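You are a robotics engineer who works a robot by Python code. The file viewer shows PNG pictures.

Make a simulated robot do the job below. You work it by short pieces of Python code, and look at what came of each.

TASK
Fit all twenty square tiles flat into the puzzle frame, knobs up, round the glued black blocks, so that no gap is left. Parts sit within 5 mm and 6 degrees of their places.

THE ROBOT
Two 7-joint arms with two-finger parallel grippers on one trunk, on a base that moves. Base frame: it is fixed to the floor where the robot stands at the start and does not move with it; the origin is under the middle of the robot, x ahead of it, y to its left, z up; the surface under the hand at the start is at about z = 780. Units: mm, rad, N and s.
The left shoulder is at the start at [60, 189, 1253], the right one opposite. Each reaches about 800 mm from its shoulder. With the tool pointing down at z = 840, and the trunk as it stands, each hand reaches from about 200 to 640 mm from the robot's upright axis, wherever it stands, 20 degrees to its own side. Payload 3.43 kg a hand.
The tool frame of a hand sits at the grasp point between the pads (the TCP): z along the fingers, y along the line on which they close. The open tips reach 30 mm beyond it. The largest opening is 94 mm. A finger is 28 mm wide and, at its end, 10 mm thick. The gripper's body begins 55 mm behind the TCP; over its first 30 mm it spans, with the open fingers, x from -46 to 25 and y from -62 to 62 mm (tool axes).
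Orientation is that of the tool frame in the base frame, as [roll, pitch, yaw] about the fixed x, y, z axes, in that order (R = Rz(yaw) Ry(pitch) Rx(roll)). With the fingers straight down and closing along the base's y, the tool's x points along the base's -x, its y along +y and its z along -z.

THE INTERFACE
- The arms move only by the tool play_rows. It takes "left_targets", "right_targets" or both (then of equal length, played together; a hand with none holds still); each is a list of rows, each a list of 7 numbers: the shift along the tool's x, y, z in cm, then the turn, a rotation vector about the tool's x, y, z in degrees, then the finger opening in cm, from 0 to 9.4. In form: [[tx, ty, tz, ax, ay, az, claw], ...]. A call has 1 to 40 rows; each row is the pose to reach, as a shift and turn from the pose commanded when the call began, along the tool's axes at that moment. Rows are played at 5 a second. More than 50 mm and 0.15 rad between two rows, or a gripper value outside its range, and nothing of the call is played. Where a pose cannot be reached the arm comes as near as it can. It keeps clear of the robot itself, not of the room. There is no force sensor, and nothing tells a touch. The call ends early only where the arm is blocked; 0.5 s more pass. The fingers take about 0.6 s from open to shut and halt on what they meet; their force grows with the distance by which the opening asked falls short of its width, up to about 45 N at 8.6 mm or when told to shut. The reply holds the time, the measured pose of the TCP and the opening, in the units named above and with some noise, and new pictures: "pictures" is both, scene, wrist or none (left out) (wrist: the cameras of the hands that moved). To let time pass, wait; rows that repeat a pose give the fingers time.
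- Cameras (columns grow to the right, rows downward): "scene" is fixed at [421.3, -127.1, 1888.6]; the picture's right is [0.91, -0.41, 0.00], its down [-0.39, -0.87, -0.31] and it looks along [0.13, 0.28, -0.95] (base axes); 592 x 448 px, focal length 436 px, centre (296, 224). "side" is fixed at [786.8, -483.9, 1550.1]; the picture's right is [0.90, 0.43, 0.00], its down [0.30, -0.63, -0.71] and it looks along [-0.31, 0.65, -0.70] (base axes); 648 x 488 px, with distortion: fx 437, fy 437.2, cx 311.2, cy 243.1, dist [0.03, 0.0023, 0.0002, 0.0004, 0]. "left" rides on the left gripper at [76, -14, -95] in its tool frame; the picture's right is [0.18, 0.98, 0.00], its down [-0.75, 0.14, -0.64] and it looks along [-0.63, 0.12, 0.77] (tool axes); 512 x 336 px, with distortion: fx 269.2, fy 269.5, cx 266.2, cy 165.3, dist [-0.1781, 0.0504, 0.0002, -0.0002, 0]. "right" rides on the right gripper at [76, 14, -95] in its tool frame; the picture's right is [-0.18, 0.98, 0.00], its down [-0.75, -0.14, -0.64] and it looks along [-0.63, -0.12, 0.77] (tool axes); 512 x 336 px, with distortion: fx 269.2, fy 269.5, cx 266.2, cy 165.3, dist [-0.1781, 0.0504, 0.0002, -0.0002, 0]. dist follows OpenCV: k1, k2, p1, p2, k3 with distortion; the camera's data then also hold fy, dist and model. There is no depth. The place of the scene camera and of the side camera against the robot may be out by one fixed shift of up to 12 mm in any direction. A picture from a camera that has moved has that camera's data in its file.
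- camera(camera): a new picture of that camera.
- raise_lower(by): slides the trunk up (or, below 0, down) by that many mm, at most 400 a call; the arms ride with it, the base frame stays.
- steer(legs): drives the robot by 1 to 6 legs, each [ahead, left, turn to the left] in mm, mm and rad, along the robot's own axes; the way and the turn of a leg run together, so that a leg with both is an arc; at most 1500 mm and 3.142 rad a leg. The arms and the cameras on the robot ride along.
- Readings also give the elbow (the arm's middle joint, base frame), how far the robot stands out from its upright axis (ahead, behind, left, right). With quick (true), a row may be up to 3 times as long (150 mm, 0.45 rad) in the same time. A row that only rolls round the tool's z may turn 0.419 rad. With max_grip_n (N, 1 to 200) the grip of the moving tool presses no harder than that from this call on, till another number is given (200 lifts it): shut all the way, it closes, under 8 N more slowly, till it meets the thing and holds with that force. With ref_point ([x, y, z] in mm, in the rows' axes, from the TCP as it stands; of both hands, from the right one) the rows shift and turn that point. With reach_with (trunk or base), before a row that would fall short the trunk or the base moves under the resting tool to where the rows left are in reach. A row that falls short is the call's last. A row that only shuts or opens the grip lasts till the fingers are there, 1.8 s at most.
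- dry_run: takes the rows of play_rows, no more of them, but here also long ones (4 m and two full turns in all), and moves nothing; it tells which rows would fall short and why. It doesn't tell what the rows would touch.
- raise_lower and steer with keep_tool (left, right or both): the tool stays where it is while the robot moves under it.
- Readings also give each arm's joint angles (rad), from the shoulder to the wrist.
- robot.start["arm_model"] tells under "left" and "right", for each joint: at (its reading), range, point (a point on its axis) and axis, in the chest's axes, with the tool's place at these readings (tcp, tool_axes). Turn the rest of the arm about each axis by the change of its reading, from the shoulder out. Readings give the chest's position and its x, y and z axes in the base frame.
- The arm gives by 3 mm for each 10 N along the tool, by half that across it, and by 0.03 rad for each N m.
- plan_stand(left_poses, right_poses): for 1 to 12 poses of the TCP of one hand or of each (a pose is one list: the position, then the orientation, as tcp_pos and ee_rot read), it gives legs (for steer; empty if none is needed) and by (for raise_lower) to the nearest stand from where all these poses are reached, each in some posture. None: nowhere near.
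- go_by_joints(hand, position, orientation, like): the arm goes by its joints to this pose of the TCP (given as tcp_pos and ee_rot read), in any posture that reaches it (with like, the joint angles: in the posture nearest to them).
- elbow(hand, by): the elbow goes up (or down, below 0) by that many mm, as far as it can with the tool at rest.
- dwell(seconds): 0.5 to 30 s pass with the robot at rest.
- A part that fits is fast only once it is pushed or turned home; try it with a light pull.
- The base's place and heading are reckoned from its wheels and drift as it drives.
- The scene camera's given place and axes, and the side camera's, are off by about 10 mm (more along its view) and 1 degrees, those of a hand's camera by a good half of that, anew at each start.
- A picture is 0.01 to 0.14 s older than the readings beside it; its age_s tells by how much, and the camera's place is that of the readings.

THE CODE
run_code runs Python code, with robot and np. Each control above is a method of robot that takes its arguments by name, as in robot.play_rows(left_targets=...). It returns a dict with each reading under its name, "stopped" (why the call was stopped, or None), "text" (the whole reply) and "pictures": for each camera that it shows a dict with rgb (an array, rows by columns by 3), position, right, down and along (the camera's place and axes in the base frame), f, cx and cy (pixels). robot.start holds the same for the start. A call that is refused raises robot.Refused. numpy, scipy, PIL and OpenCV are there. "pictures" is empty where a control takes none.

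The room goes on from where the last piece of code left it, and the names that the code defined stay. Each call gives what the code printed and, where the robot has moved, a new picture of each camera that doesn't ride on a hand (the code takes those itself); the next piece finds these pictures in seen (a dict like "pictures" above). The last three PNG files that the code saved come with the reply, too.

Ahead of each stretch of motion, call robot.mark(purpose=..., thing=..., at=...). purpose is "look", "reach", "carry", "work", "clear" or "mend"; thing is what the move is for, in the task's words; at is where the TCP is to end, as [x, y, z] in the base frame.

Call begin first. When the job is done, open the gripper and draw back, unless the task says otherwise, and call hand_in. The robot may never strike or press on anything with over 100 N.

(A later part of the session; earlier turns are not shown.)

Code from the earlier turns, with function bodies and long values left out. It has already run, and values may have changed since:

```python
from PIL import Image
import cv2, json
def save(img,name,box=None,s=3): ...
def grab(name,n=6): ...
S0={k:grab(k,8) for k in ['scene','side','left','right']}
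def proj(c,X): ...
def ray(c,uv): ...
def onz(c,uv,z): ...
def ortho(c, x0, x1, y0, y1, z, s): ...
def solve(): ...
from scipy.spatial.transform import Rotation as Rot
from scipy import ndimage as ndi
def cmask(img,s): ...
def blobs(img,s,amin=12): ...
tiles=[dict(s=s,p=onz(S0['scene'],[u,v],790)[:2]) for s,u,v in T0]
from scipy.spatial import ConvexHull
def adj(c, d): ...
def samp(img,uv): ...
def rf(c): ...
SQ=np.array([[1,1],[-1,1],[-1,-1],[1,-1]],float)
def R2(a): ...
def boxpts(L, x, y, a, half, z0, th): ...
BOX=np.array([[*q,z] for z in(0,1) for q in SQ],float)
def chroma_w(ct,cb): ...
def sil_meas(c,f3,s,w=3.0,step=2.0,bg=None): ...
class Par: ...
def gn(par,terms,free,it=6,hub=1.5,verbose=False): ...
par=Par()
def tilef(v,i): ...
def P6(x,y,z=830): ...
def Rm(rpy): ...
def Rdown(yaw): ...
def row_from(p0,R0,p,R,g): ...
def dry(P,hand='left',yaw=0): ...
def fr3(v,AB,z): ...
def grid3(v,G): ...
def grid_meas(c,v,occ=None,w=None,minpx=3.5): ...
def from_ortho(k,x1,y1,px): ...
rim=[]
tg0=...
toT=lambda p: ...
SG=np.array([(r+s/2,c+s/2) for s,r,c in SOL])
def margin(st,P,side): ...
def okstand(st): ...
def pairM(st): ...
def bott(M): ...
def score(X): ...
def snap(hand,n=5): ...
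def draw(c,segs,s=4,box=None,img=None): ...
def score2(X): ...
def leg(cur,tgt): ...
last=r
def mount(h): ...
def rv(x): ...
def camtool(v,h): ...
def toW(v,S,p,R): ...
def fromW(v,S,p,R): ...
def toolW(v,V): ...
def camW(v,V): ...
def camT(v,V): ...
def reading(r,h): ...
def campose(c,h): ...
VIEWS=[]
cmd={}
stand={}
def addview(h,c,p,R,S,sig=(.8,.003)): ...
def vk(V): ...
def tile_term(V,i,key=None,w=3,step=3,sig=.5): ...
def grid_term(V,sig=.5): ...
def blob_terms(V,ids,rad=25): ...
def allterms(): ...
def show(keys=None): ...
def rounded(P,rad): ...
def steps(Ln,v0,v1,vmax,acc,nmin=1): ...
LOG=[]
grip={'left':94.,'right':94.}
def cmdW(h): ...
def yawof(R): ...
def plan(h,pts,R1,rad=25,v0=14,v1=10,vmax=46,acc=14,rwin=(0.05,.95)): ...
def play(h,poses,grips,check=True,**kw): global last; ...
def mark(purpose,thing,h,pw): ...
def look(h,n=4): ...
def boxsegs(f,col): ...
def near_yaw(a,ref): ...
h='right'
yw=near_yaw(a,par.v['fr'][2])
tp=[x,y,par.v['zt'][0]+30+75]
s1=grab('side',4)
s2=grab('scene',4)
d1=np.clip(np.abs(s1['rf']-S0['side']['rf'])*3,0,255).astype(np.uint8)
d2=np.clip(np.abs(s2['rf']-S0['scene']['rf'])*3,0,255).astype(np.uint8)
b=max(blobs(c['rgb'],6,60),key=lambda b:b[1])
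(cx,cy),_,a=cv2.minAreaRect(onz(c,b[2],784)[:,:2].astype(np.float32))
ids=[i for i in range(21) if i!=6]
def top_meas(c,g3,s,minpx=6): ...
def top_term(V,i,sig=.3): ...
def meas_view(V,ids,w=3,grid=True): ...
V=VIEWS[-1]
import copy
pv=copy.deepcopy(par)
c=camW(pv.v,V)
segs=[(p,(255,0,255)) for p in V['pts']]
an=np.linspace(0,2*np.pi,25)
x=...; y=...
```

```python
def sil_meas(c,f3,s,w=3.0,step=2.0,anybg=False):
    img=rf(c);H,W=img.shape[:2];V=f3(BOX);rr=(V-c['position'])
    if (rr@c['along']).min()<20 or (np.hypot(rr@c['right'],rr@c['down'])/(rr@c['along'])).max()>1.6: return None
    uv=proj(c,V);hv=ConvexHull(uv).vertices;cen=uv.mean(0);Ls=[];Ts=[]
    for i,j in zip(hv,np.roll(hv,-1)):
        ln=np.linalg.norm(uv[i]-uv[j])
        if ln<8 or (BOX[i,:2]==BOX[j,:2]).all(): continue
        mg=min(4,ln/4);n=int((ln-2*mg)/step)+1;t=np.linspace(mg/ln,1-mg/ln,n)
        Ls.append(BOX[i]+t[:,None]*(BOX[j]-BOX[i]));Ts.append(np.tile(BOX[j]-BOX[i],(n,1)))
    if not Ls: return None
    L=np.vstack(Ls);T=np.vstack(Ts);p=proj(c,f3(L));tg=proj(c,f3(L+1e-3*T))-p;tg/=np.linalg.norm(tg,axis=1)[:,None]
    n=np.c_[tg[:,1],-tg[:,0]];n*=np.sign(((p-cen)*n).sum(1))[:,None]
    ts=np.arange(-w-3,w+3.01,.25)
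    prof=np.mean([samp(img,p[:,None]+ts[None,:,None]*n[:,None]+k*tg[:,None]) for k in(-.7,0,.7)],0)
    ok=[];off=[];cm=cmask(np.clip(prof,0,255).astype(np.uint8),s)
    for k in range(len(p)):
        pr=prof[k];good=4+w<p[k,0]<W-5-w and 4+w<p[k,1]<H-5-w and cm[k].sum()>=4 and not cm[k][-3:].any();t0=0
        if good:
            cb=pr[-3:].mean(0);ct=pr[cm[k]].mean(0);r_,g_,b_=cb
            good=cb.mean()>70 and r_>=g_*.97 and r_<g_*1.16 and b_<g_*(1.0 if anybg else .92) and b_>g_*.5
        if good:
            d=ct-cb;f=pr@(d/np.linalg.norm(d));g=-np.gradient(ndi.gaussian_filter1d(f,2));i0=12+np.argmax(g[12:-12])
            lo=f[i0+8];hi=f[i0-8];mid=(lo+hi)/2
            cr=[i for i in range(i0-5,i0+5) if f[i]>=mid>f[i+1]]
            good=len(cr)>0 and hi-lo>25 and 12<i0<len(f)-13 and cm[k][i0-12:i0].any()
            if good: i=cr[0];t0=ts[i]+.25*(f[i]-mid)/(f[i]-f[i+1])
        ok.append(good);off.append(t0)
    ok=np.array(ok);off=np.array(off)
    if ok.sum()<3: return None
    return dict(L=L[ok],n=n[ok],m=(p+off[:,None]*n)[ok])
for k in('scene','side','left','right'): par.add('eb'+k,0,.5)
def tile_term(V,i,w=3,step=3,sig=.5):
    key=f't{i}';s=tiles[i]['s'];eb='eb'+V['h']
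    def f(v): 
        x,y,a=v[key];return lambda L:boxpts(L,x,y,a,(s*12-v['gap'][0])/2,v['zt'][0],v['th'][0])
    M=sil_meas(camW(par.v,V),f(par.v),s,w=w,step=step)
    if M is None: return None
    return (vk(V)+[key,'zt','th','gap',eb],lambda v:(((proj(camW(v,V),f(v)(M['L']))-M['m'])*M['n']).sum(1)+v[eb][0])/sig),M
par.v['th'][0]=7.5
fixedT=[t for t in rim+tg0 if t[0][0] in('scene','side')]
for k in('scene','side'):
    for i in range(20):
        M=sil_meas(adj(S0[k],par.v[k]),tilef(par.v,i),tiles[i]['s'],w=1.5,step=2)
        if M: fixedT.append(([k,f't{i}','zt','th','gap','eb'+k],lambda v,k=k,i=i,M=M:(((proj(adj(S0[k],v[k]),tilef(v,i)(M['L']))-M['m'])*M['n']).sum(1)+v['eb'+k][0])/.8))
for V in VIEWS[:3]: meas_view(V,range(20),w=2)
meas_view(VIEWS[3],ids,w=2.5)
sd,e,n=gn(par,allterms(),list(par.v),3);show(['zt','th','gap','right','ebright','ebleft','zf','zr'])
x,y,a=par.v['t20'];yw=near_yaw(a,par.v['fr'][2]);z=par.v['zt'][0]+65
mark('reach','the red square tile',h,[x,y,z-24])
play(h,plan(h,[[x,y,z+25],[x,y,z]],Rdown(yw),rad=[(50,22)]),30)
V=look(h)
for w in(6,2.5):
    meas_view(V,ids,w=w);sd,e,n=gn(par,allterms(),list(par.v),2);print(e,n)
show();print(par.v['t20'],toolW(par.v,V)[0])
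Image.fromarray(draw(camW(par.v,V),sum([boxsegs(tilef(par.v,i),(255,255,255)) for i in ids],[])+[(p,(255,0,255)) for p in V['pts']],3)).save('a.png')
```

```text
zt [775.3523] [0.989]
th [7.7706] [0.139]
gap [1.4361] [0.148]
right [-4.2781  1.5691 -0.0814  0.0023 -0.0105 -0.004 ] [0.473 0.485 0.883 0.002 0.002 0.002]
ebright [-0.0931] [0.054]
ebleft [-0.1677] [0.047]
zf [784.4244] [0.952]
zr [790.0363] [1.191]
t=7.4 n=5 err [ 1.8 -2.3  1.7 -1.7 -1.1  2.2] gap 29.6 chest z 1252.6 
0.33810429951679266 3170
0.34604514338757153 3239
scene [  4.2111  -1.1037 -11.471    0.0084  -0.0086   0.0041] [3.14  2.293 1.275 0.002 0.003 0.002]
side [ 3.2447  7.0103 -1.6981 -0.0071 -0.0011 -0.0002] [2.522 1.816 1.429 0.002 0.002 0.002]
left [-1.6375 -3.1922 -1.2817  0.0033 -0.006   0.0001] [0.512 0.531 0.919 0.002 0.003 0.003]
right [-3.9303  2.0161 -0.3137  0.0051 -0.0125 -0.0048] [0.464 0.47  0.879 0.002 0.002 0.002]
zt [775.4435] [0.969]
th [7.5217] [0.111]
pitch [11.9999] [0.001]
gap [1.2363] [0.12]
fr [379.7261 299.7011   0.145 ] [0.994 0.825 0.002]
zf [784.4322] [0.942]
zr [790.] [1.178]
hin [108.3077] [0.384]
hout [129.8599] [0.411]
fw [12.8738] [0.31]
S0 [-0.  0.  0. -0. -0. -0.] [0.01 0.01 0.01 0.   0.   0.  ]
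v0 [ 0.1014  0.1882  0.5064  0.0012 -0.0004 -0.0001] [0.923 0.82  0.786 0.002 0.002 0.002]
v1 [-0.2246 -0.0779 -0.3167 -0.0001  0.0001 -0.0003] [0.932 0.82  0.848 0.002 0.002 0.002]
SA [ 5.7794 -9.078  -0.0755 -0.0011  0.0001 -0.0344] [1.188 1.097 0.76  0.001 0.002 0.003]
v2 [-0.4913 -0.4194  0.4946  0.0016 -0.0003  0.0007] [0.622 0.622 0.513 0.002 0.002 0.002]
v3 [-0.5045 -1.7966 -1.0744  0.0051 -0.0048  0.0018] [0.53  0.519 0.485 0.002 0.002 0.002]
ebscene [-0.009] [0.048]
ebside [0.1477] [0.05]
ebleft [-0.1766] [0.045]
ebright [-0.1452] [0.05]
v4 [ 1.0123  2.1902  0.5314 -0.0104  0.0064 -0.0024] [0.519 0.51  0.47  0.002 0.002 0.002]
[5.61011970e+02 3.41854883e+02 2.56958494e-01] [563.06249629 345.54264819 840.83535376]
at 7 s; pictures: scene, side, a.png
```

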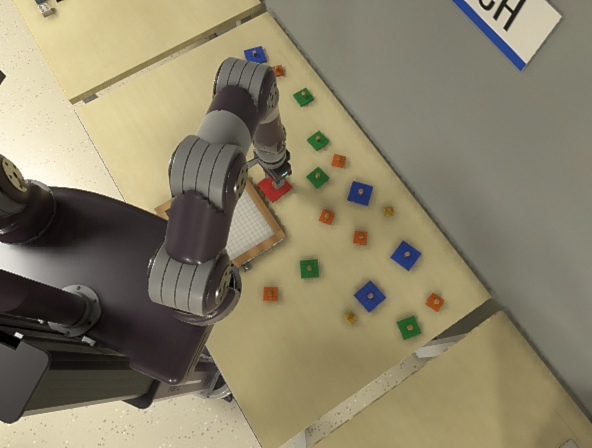

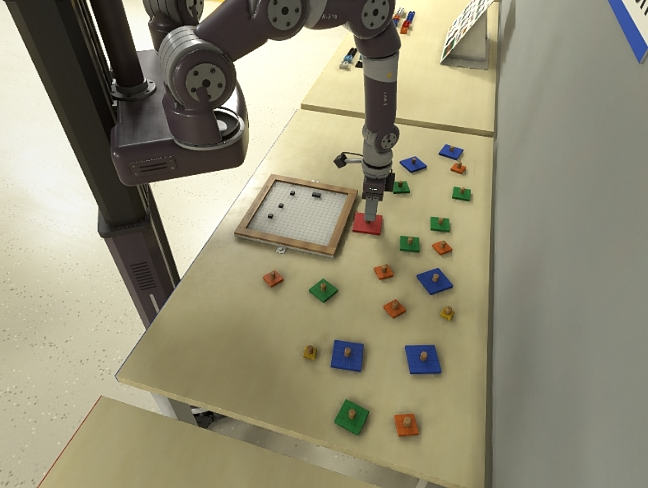

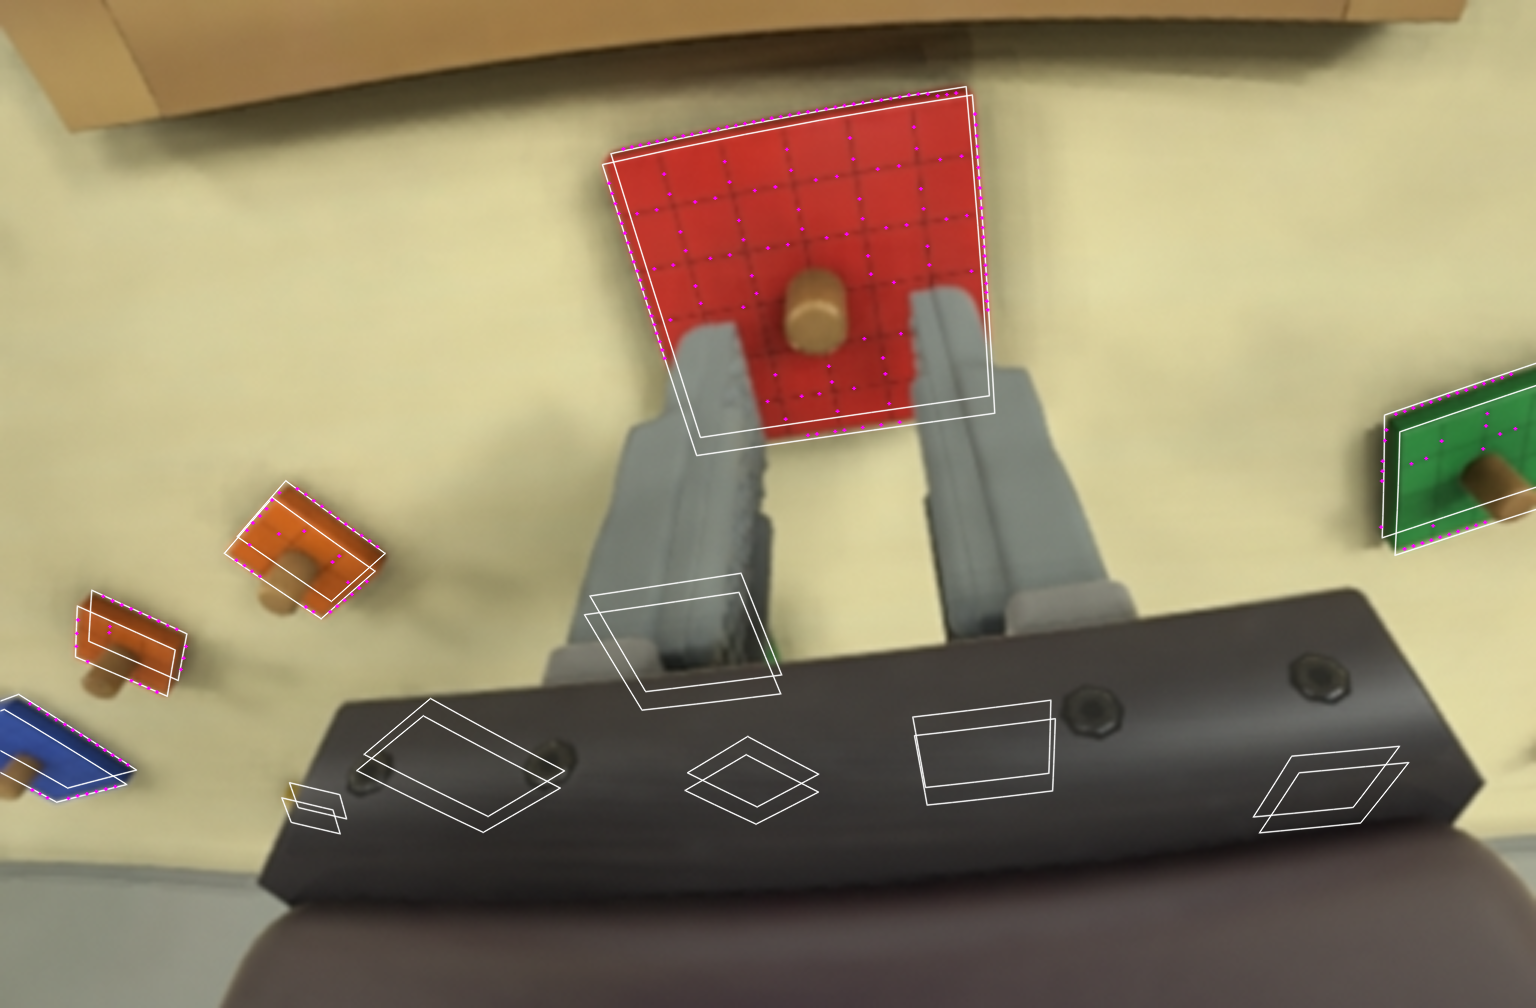

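```python
tiles.append(dict(s=6));par.add('t21',par.v['t20'].copy(),[100,100,1])
ids=[i for i in range(22) if i not in(6,20)]
V=VIEWS[4]
for w in(4,2.5):
    meas_view(V,ids,w=w);sd,e,n=gn(par,allterms(),list(par.v),3);print(e,n)
show();print(par.v['t20'],par.v['t21'],toolW(par.v,V)[0])
s3=grab('side',4)
save(np.hstack([s1['rgb'][190:260,330:410],s3['rgb'][190:260,330:410]]),'a.png',None,8)
```

```text
0.325307649715146 3255
0.322826026805856 3254
scene [  3.1153  -1.001  -12.2178   0.009   -0.0072   0.0027] [3.138 2.293 1.273 0.002 0.003 0.002]
side [ 4.697   6.6611 -2.9262 -0.0075 -0.0018 -0.001 ] [2.524 1.815 1.428 0.002 0.002 0.002]
left [-1.7837 -3.241  -1.3711  0.0028 -0.005  -0.0008] [0.513 0.529 0.921 0.002 0.003 0.003]
right [-4.295   1.5105 -0.0829  0.0017 -0.0103 -0.004 ] [0.464 0.471 0.878 0.002 0.002 0.002]
zt [775.2407] [0.966]
th [7.8531] [0.103]
pitch [11.9999] [0.001]
gap [1.5883] [0.112]
fr [380.2092 299.8382   0.1463] [0.995 0.825 0.002]
zf [784.3455] [0.941]
zr [789.9875] [1.177]
hin [108.3771] [0.384]
hout [129.9298] [0.41]
fw [12.8567] [0.31]
S0 [-0.  0.  0. -0.  0. -0.] [0.01 0.01 0.01 0.   0.   0.  ]
v0 [ 0.1078  0.1827  0.308   0.0003  0.0013 -0.0003] [0.923 0.82  0.787 0.002 0.002 0.002]
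v1 [-0.2358 -0.0783 -0.2138 -0.0001  0.0001 -0.0002] [0.932 0.82  0.848 0.002 0.002 0.002]
SA [ 5.8016 -9.6682  0.0138 -0.0013 -0.0014 -0.0327] [1.187 1.098 0.76  0.001 0.002 0.003]
v2 [-0.3729  0.0774  0.6277 -0.0011  0.0006 -0.0007] [0.621 0.623 0.512 0.002 0.002 0.002]
v3 [ 0.3791  0.0451 -1.2036  0.0001 -0.0012 -0.0013] [0.534 0.535 0.485 0.002 0.002 0.002]
ebscene [0.0467] [0.047]
ebside [0.1961] [0.049]
ebleft [-0.151] [0.044]
ebright [-0.0883] [0.048]
v4 [ 0.0102 -0.15    0.5847 -0.0002 -0.0027  0.0026] [0.522 0.534 0.47  0.002 0.002 0.002]
[5.61763509e+02 3.43067582e+02 2.58988071e-01] [5.60261406e+02 3.39572230e+02 2.59029488e-01] [561.86970429 342.80527905 841.1154909 ]
at 7 s; pictures: a.png
```

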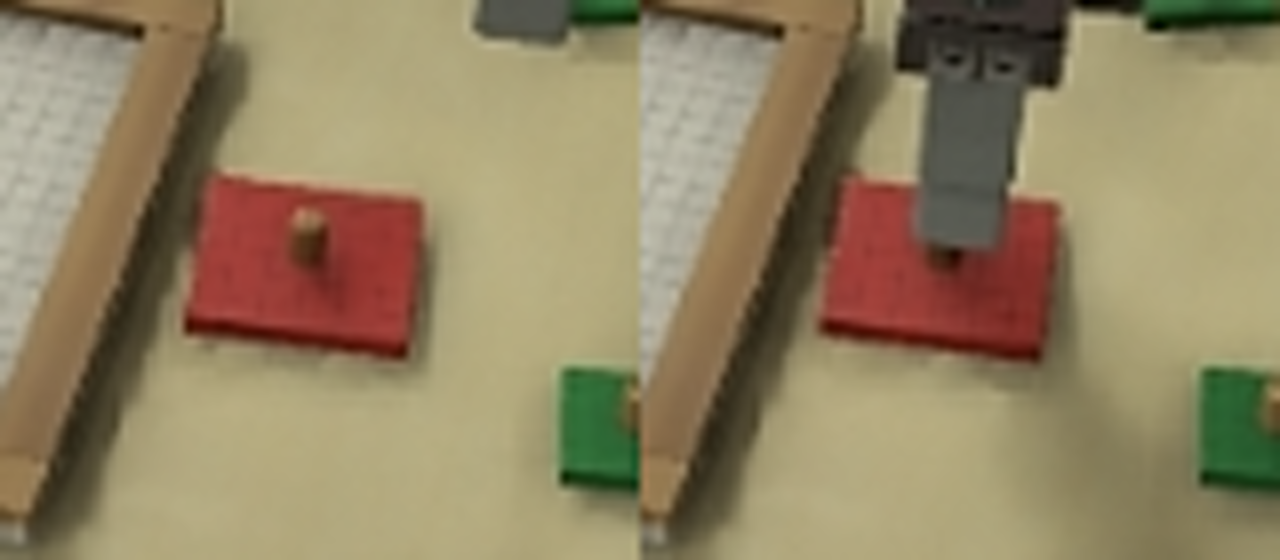

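```python
GH=3.0  # finger tips above the tile's top
def rel(V,p,R):
    """commanded world pose that brings the real tool (as seen in view V) to p,R"""
    d=par.v[V['k']];return np.array(p)-d[:3],rv(-d[3:])@R
x,y,a=par.v['t21'];zg=par.v['zt'][0]+par.v['th'][0]+GH+30
p,R=rel(V,[x,y,zg],Rdown(a));R=Rdown(yawof(R))
mark('reach','the red square tile',h,p)
P=plan(h,[[p[0],p[1],p[2]+12],p],R,rad=8,v0=12,v1=7)
play(h,P+[P[-1]],[30]*len(P)+[7])
V=look(h)
tiles.append(dict(s=6));par.add('t22',par.v['t21'].copy(),[100,100,1])
ids=[i for i in range(20) if i!=6]
for w in(4,2.5):
    meas_view(V,ids+[22],w=w);sd,e,n=gn(par,allterms(),list(par.v),2);print(e,n)
show(['right','zt','th','gap','SA',V['k']]);print(par.v['t21'],par.v['t22'],toolW(par.v,V)[0])
Image.fromarray(draw(camW(par.v,V),sum([boxsegs(tilef(par.v,i),(255,255,255)) for i in ids+[22]],[])+[(p,(255,0,255)) for p in V['pts']],3)).save('a.png')
```

```text
t=9.1 n=4 err [ 0.5 -2.7  2.2 -4.8 -2.5 -4.5] gap 10.5 chest z 1252.6 
0.32408908626679817 3491
0.3271298600936081 3507
right [-4.2698  1.4516 -0.0973  0.0012 -0.0105 -0.0041] [0.458 0.463 0.875 0.002 0.002 0.002]
zt [775.1173] [0.955]
th [7.8717] [0.083]
gap [1.5879] [0.093]
SA [ 5.7835 -9.987   0.1046 -0.0019 -0.0016 -0.0333] [1.152 1.069 0.754 0.001 0.002 0.003]
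v5 [-0.1254 -0.9053  0.5241 -0.0023 -0.0019 -0.0024] [0.452 0.471 0.41  0.002 0.002 0.002]
[5.60380337e+02 3.39580712e+02 2.59082764e-01] [5.60912672e+02 3.38427458e+02 2.72888245e-01] [560.17231362 338.42847124 816.08831087]
at 9 s; pictures: scene, side, a.png
```

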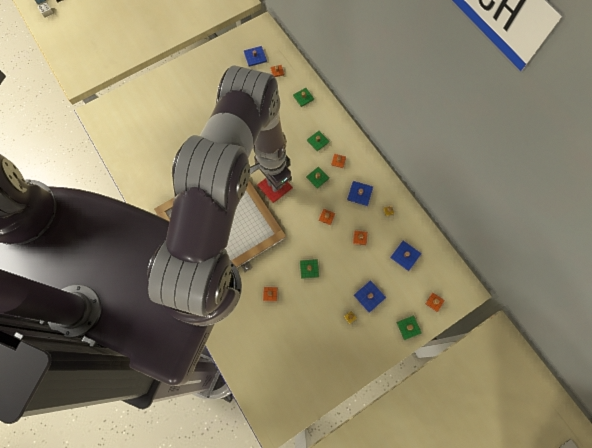

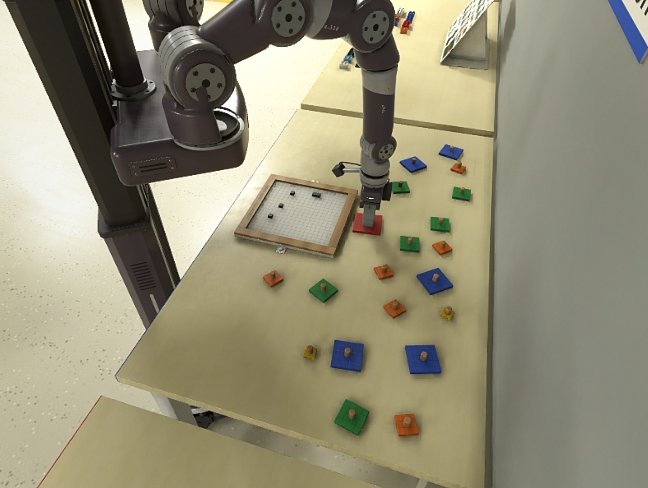

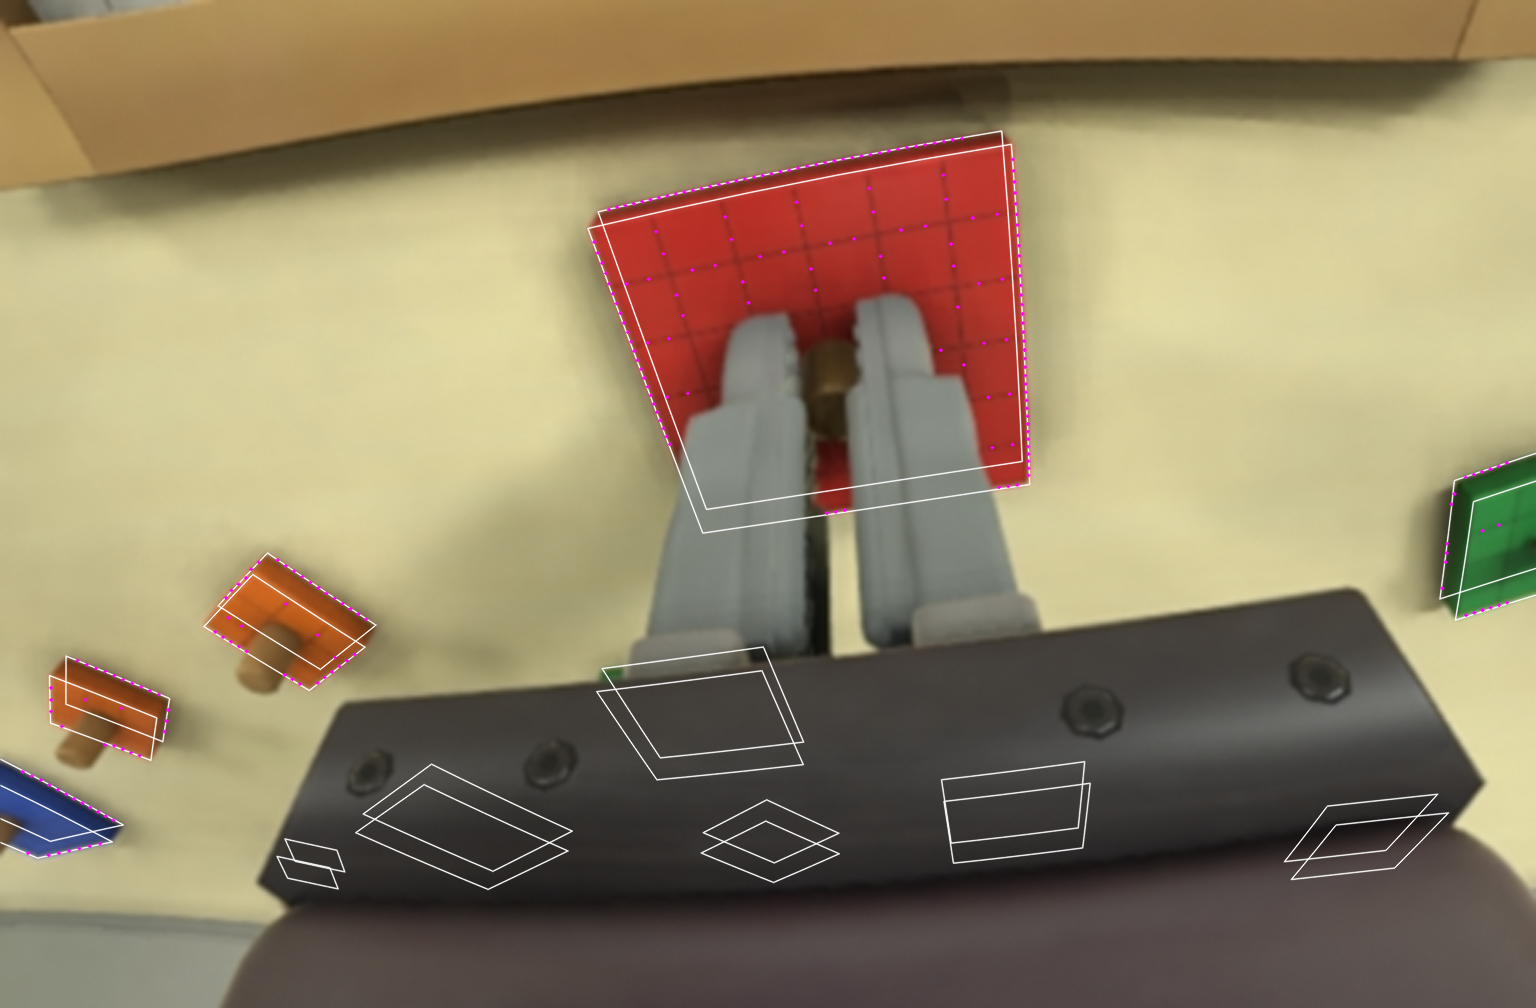

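```python
def slotW(j,v=None):
    v=v or par.v;return grid3(v,SG[j:j+1])[0]
def held3(v,key,Lmm):
    """Lmm: (n,3) mm about the top's centre, z up -> tool frame"""
    q=v[key];R=rv([q[3],q[4],0])@rv([0,0,q[5]])@np.diag([-1.,1,-1]);return q[:3]+Lmm@R.T
def heldbox(v,key,s): return lambda L:held3(v,key,np.c_[L[:,:2]*(s*12-v['gap'][0])/2,(L[:,2]-1)*v['th'][0]])
def held_terms(V,key,s,w=3):
    c=camT(par.v,V);T=[];P=[];eb='eb'+V['h']
    M=sil_meas(c,heldbox(par.v,key,s),s,w=w,step=2.5,anybg=True)
    if M: T.append(([V['h'],key,'th','gap',eb],lambda v,M=M:(((proj(camT(v,V),heldbox(v,key,s)(M['L']))-M['m'])*M['n']).sum(1)+v[eb][0])/.6));P.append(M['m'])
    g=lambda v:(lambda G:held3(v,key,np.c_[G*12,np.zeros(len(G))]))
    M=top_meas(c,g(par.v),s)
    if M: T.append(([V['h'],key],lambda v,M=M:((proj(camT(v,V),g(v)(M['G']))-M['m'])*M['n']).sum(1)/.3));P.append(M['m'])
    return T,P
def heldW(V,key,v=None):
    v=v or par.v;p,R=toolW(v,V);X=p+held3(v,key,np.array([[0,0,0],[1,0,0],[0,0,1.]]))@R.T
    return X[0],np.arctan2(*(X[1]-X[0])[[1,0]]),X[2]-X[0]
def mkheld(key,V,tk,sig=(1.5,.7,.3,.008,.008,.05)):
    p,R=toolW(par.v,V);x,y,a=par.v[tk];q=R.T@(np.array([x,y,par.v['zt'][0]+par.v['th'][0]])-p)
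    Q=R.T@rv([0,0,a])@np.diag([-1.,1,-1]);r=Rot.from_matrix(Q).as_rotvec();par.add(key,np.r_[q,r],sig)
mkheld('hc',VIEWS[-1],'t22');print(par.v['hc'])
def place_pose(key,j,zbot,yaw_ref,d=np.zeros(6),off=(0,0)):
    """commanded tool pose that holds the tile level over slot j, its underside at zbot"""
    v=par.v;q=v[key];Rt=rv([q[3],q[4],0])@rv([0,0,q[5]])@np.diag([-1.,1,-1])
    a=near_yaw(v['fr'][2],yaw_ref-q[5]);R=rv([0,0,a])@Rt.T
    c=slotW(j);c[:2]+=R2(v['fr'][2])@np.array(off,float);c[2]=zbot+v['th'][0]
    return c-R@q[:3]-d[:3],rv(-d[3:])@R
j=2;p,R=place_pose('hc',j,par.v['zf'][0]+14,par.v['fr'][2]);R=Rdown(yawof(R));pw,_=cmdW(h);print(p)
mark('carry','the red square tile',h,p-[0,0,14])
ZC=864
play(h,plan(h,[[pw[0],pw[1],ZC],[p[0],p[1],ZC],p],R,rad=[(24,40),(40,20)],v0=12,v1=7,rwin=(.15,.85)),7)
V=look(h);Vh=V
def meas_hover(V,key,s,ids=(),w=3):
    meas_view(V,ids,w=w);T,P=held_terms(V,key,s,w);V['terms']+=T;V['pts']+=P
for w in(4,2.5,2.5):
    meas_hover(V,'hc',6,ids,w);sd,e,n=gn(par,allterms(),list(par.v),2);print(e,n)
show(['right','zt','zf','fr','th','gap','SA',V['k'],'hc']);print(heldW(V,'hc'),slotW(j))
def framesegs(v):
    S=[(fr3(v,SQ[[0,1,2,3,0]]*v[k][0],v[z][0]),(0,255,255)) for k,z in(('hin','zr'),('hout','zr'),('hin','zf'))]
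    return S
def heldsegs(V,key,s):
    p,R=toolW(par.v,V);return boxsegs(lambda L:p+heldbox(par.v,key,s)(L)@R.T,(255,255,255))
Image.fromarray(draw(camW(par.v,V),heldsegs(V,'hc',6)+framesegs(par.v)+[(p,(255,0,255)) for p in V['pts']],3)).save('a.png')
```

```text
[-6.73510426e-01 -7.59746096e-02  3.31006380e+01 -3.35398419e-03
  1.26508197e-03 -1.95028389e-02]
[452.56021588 298.54900125 839.21016044]
t=10.7 n=7 err [-0.6 -2.9  2.2  0.5 -0.3 -0.6] gap 10.5 chest z 1252.5 
0.329994151648579 3946
0.3147724475899351 3959
0.31341315937596453 3958
right [-4.3951  1.407  -0.2297  0.0008 -0.01   -0.0046] [0.419 0.393 0.404 0.002 0.002 0.002]
zt [775.3689] [0.762]
zf [784.0002] [0.735]
fr [380.2393 299.7391   0.1468] [0.95  0.818 0.002]
th [7.8895] [0.076]
gap [1.4935] [0.081]
SA [ 4.9236 -9.9329  0.546  -0.0017 -0.0005 -0.0338] [1.083 0.993 0.722 0.001 0.001 0.002]
v6 [-1.3169 -0.1921  0.8812  0.001   0.0024 -0.0002] [0.409 0.453 0.393 0.001 0.002 0.001]
hc [-0.6364 -0.1496 33.1107 -0.0082  0.0016 -0.0226] [0.41  0.302 0.28  0.003 0.004 0.003]
(array([450.96631535, 298.38136553, 807.43847964]), np.float64(0.14887863126143602), array([ 0.00616038, -0.00919661,  0.99993873])) [453.21959067 298.39842322 784.00024334]
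at 11 s; pictures: scene, side, a.png
```

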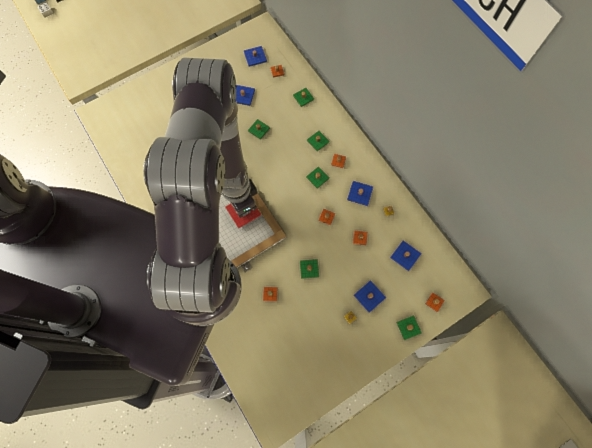

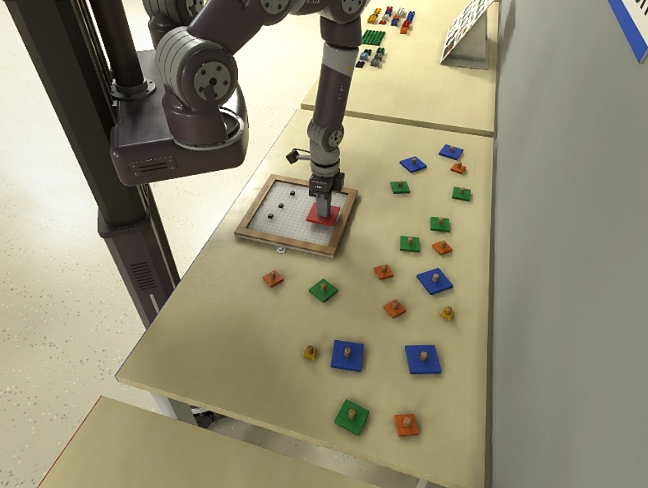

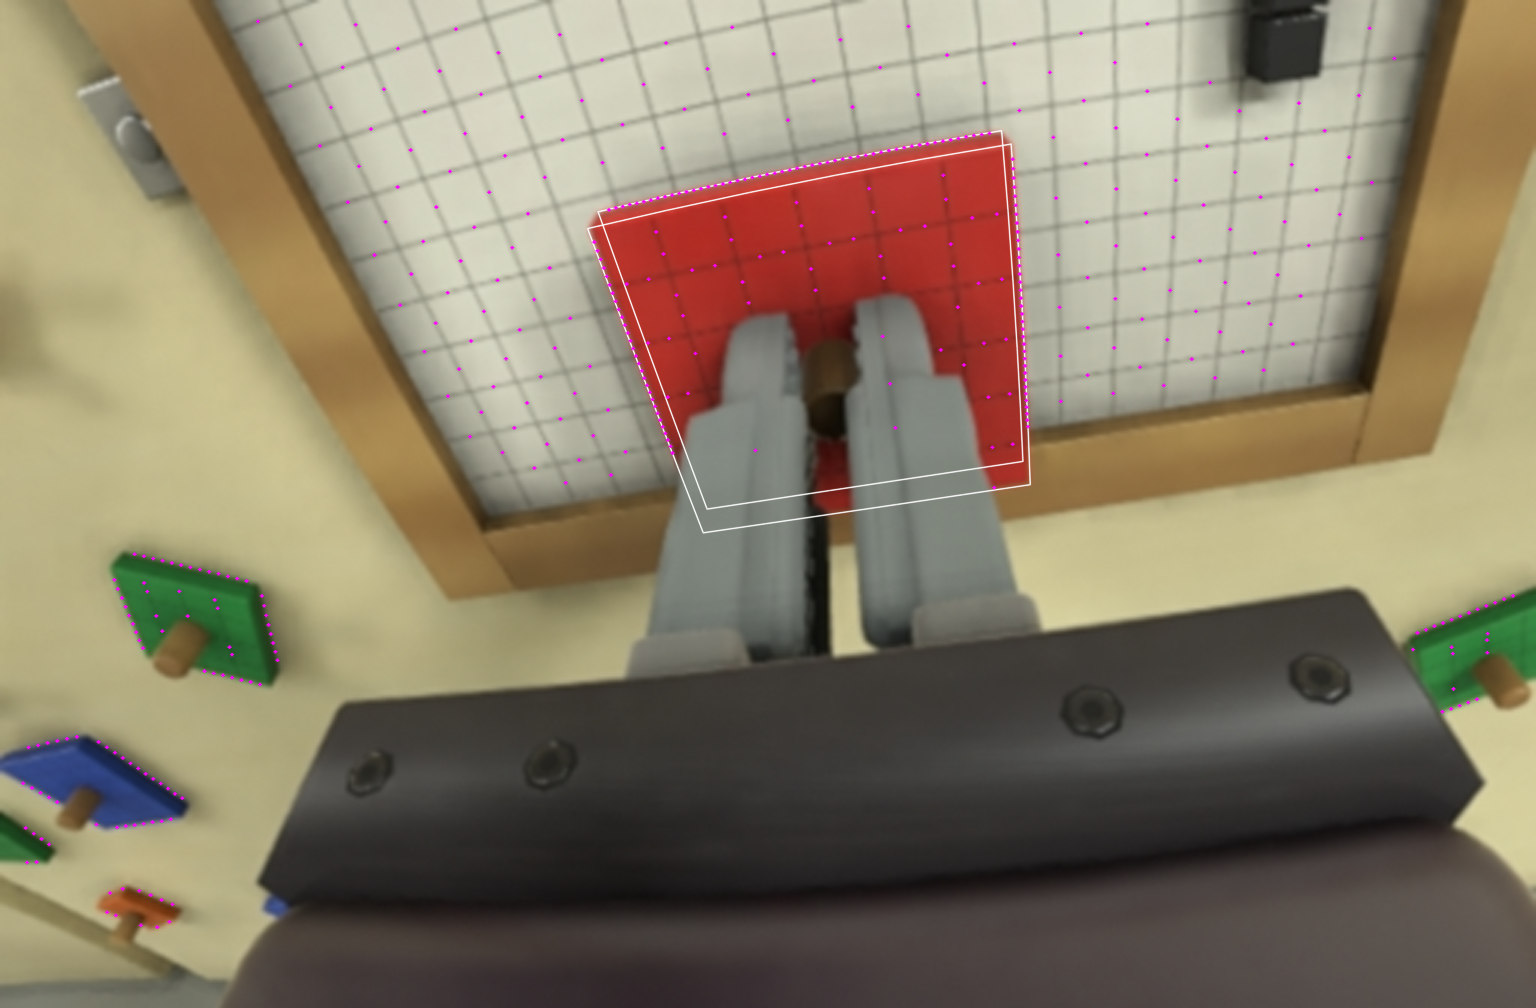

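```python
def wood(px):
    hsv=cv2.cvtColor(np.clip(px,0,255).astype(np.uint8).reshape(-1,1,3),cv2.COLOR_RGB2HSV)[:,0].astype(int)
    return ((hsv[:,0]>=12)&(hsv[:,0]<=21)&(hsv[:,1]>95)&(hsv[:,1]<185)&(hsv[:,2]>85)).reshape(px.shape[:-1])
def rim_meas(c,v,key,w=3):
    img=rf(c);H,W=img.shape[:2];U=[];T=[];N=[]
    t=np.linspace(-.96,.96,49)
    for nn in([1,0],[-1,0],[0,1],[0,-1]):
        nn=np.array(nn,float);tt=np.array([-nn[1],nn[0]]);U.append(nn+t[:,None]*tt);T.append(np.tile(tt,(49,1)));N.append(np.tile(nn*(-1 if key=='hin' else 1),(49,1)))
    U,T,N=map(np.vstack,(U,T,N));f=lambda U:fr3(v,U*v[key][0],v['zr'][0])
    X=f(U);rr=X-c['position'];dz=rr@c['along'];k=(dz>20)&(np.hypot(rr@c['right'],rr@c['down'])<1.3*dz)
    facing=((N@R2(v['fr'][2]).T)*(-rr[:,:2])).sum(1)   # >0: that side wall is seen
    if key=='hout': k&=facing<-5
    U,T,N,facing=U[k],T[k],N[k],facing[k]
    if len(U)<3: return None
    p=proj(c,f(U));tg=proj(c,f(U+1e-3*T))-p;tg/=np.linalg.norm(tg,axis=1)[:,None];n=np.c_[tg[:,1],-tg[:,0]];n*=np.sign(((proj(c,f(U+1e-3*N))-p)*n).sum(1))[:,None]
    ts=np.arange(-w-3,w+3.01,.25)
    prof=np.mean([samp(img,p[:,None]+ts[None,:,None]*n[:,None]+k*tg[:,None]) for k in(-1.5,-.5,.5,1.5)],0);wd=wood(prof);ok=[];off=[]
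    for k in range(len(p)):
        pr=prof[k];good=5+w<p[k,0]<W-6-w and 5+w<p[k,1]<H-6-w and wd[k,:6].all();t0=0
        if good:
            d=np.linalg.norm(pr-pr[:6].mean(0),axis=1);g=np.gradient(ndi.gaussian_filter1d(d,2));i0=12+np.argmax(g[12:-12])
            lo=d[i0-7];hi=d[i0+7];mid=(lo+hi)/2;cr=[i for i in range(i0-5,i0+5) if d[i]<=mid<d[i+1]]
            good=len(cr)>0 and hi-lo>30 and 12<i0<len(d)-13 and lo<.3*hi
            if good:
                i=cr[0];t0=ts[i]+.25*(mid-d[i])/(d[i+1]-d[i]);o=pr[i0+7]
                if key=='hout': good=o.mean()>pr[0].mean() and o[2]<.9*o[1]
                elif facing[k]>-5: good=o.mean()<pr[0].mean()*.85 and facing[k]>25
        ok.append(good);off.append(t0)
    ok=np.array(ok);off=np.array(off)
    if ok.sum()<3: return None
    return dict(U=U[ok],n=n[ok],m=(p+off[:,None]*n)[ok])
def rim_terms(V,w=3):
    T=[];P=[]
    for key in('hin','hout'):
        M=rim_meas(camW(par.v,V),par.v,key,w)
        if M: T.append((vk(V)+['fr','zr',key],lambda v,M=M,key=key:((proj(camW(v,V),fr3(v,M['U']*v[key][0],v['zr'][0]))-M['m'])*M['n']).sum(1)/.6));P.append(M['m'])
    return T,P
_mv=meas_view
def meas_view(V,ids,w=3,grid=True):
    _mv(V,ids,w,grid);T,P=rim_terms(V,w);V['terms']+=T;V['pts']+=P
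for w in(4,2.5):
    meas_hover(VIEWS[6],'hc',6,ids,w);meas_view(VIEWS[5],ids+[22],w);meas_view(VIEWS[4],ids+[21],w);meas_view(VIEWS[2],range(20),2);sd,e,n=gn(par,allterms(),list(par.v),2);print(e,n)
show(['right','zt','zf','zr','hin','hout','fr','th','gap','SA',V['k'],'hc'])
def errS(V,key,j):
    c,a,nz=heldW(V,key);v=par.v;d=R2(v['fr'][2]).T@(c-slotW(j))[:2]
    return np.r_[d,c[2]-v['th'][0]-v['zf'][0],np.degrees(near_yaw(a,v['fr'][2])-v['fr'][2]),nz[:2]*1000]
np.set_printoptions(suppress=True,linewidth=160)
print(errS(V,'hc',2).round(2))
Image.fromarray(draw(camW(par.v,V),heldsegs(V,'hc',6)+[(p,(255,0,255)) for p in V['pts']],3)).save('a.png')
```

```text
0.32023876981760796 4119
0.32127712095605143 4139
right [-4.3523  1.4295 -0.2105  0.0008 -0.0101 -0.0048] [0.419 0.393 0.404 0.002 0.002 0.002]
zt [775.3748] [0.76]
zf [784.0091] [0.734]
zr [789.8318] [0.8]
hin [108.7684] [0.207]
hout [130.8257] [0.246]
fr [380.3144 299.7321   0.147 ] [0.948 0.818 0.002]
th [7.8863] [0.075]
gap [1.5044] [0.081]
SA [ 4.9379 -9.9861  0.4381 -0.0016 -0.0009 -0.0337] [1.081 0.993 0.721 0.001 0.001 0.002]
v6 [-1.2504 -0.1773  0.9729  0.0011  0.0027 -0.0003] [0.408 0.452 0.387 0.001 0.001 0.001]
hc [-0.6659 -0.1365 33.1102 -0.008   0.0017 -0.0227] [0.411 0.302 0.28  0.003 0.004 0.003]
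[-2.21  0.28 15.53  0.11  6.06 -9.18]
at 11 s; pictures: a.png
```

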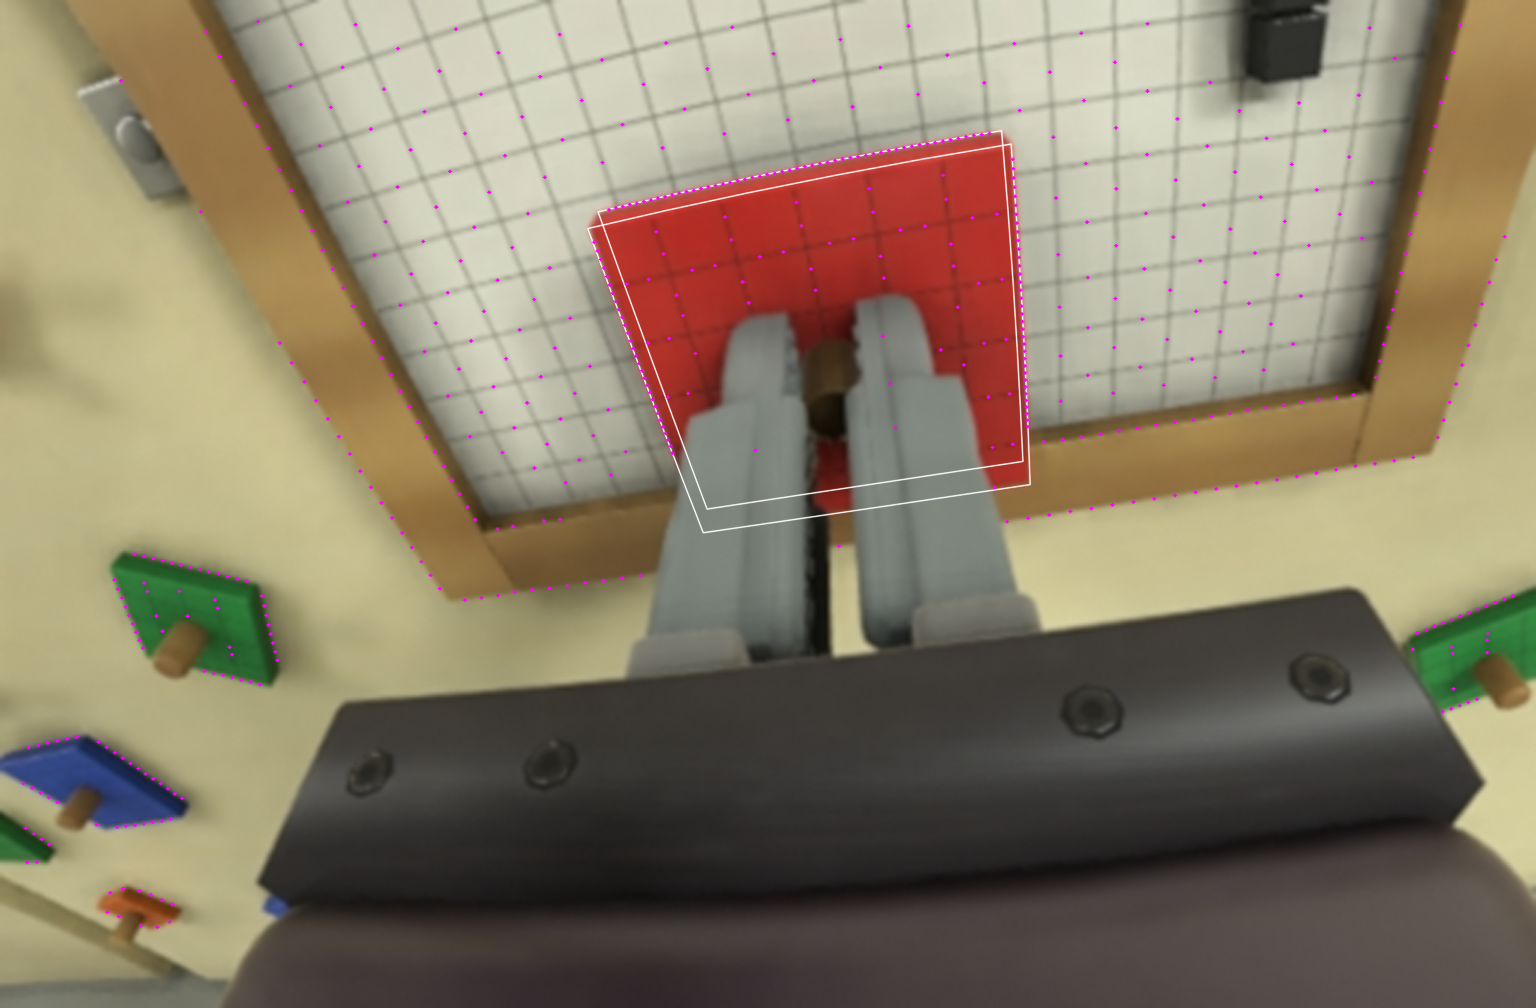

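```python
def corr(V,key,j,hb,off=(0,0),gain=1.):
    """commanded pose: shift and turn so that the held tile is over slot j with its underside hb above the floor"""
    e=errS(V,key,j);pw,Rw=cmdW(V['h']);a=par.v['fr'][2]
    d=np.r_[R2(a)@(np.array(off)-e[:2])*gain,hb-e[2]]
    return pw+d,Rdown(yawof(Rw)-np.radians(e[3])*gain)
p,R=corr(V,'hc',2,7.5);pw,_=cmdW(h)
play(h,[(p+[0,0,4],R),(p,R)],7)
V=look(h)
for w in(3,2.5):
    meas_hover(V,'hc',6,ids,w);sd,e,n=gn(par,allterms(),list(par.v),2)
print(errS(V,'hc',2).round(2));show([V['k'],'hc'])
```

```text
t=11.4 n=2 err [ 0.6 -2.2  2.4  0.5  2.4  1.3] gap 10.5 chest z 1252.5 
[  1.31   0.14   7.76   0.14   7.55 -10.52]
v7 [0.1104 0.1192 0.9038 0.0021 0.0036 0.0016] [0.363 0.391 0.345 0.001 0.001 0.001]
hc [-0.6586 -0.1438 33.1052 -0.0086  0.0023 -0.023 ] [0.41  0.3   0.279 0.003 0.003 0.003]
at 11 s; pictures: scene, side
```

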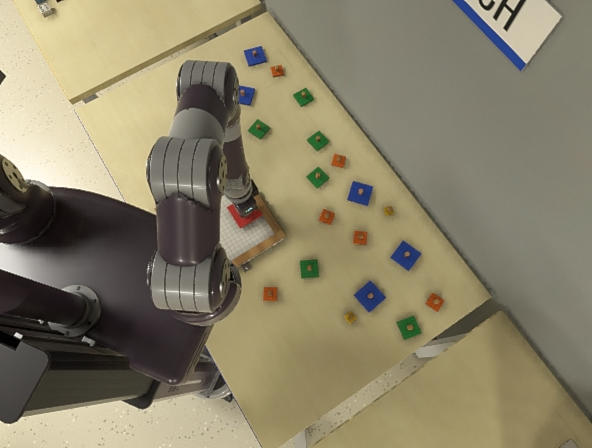

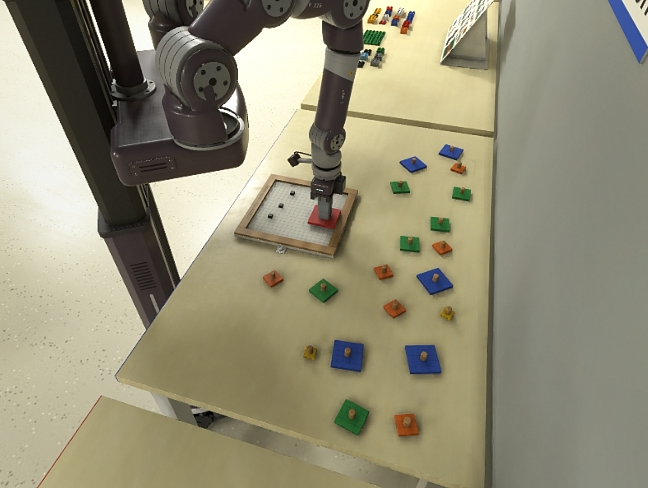

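```python
p,R=corr(V,'hc',2,-0.2)
play(h,[(p+[0,0,6.5],R),(p+[0,0,3],R),(p,R)],7)
V=look(h)
par.add('hc2',par.v['hc'].copy(),(.5,.3,.3,.008,.008,.02))
for w in(3,2.5):
    meas_hover(V,'hc2',6,ids,w);sd,e,n=gn(par,allterms(),list(par.v),2)
print(errS(V,'hc2',2).round(2));show([V['k'],'hc','hc2'])
Image.fromarray(draw(camW(par.v,V),heldsegs(V,'hc2',6)+[(p,(255,0,255)) for p in V['pts']],3)).save('a.png')
```

```text
t=12.2 n=3 err [ 0.9 -0.8  2.7  1.   0.9  3.7] gap 10.5 chest z 1253.3 
[  0.49   0.65   0.62   0.14   6.27 -10.7 ]
v8 [0.382  0.6843 1.4447 0.0023 0.0027 0.0033] [0.331 0.352 0.316 0.001 0.001 0.001]
hc [-0.604  -0.1447 33.0702 -0.0089  0.0026 -0.0234] [0.315 0.213 0.213 0.003 0.003 0.003]
hc2 [-0.6756 -0.1398 33.1338 -0.0086  0.0022 -0.0236] [0.313 0.212 0.213 0.003 0.004 0.003]
at 12 s; pictures: scene, side, a.png
```

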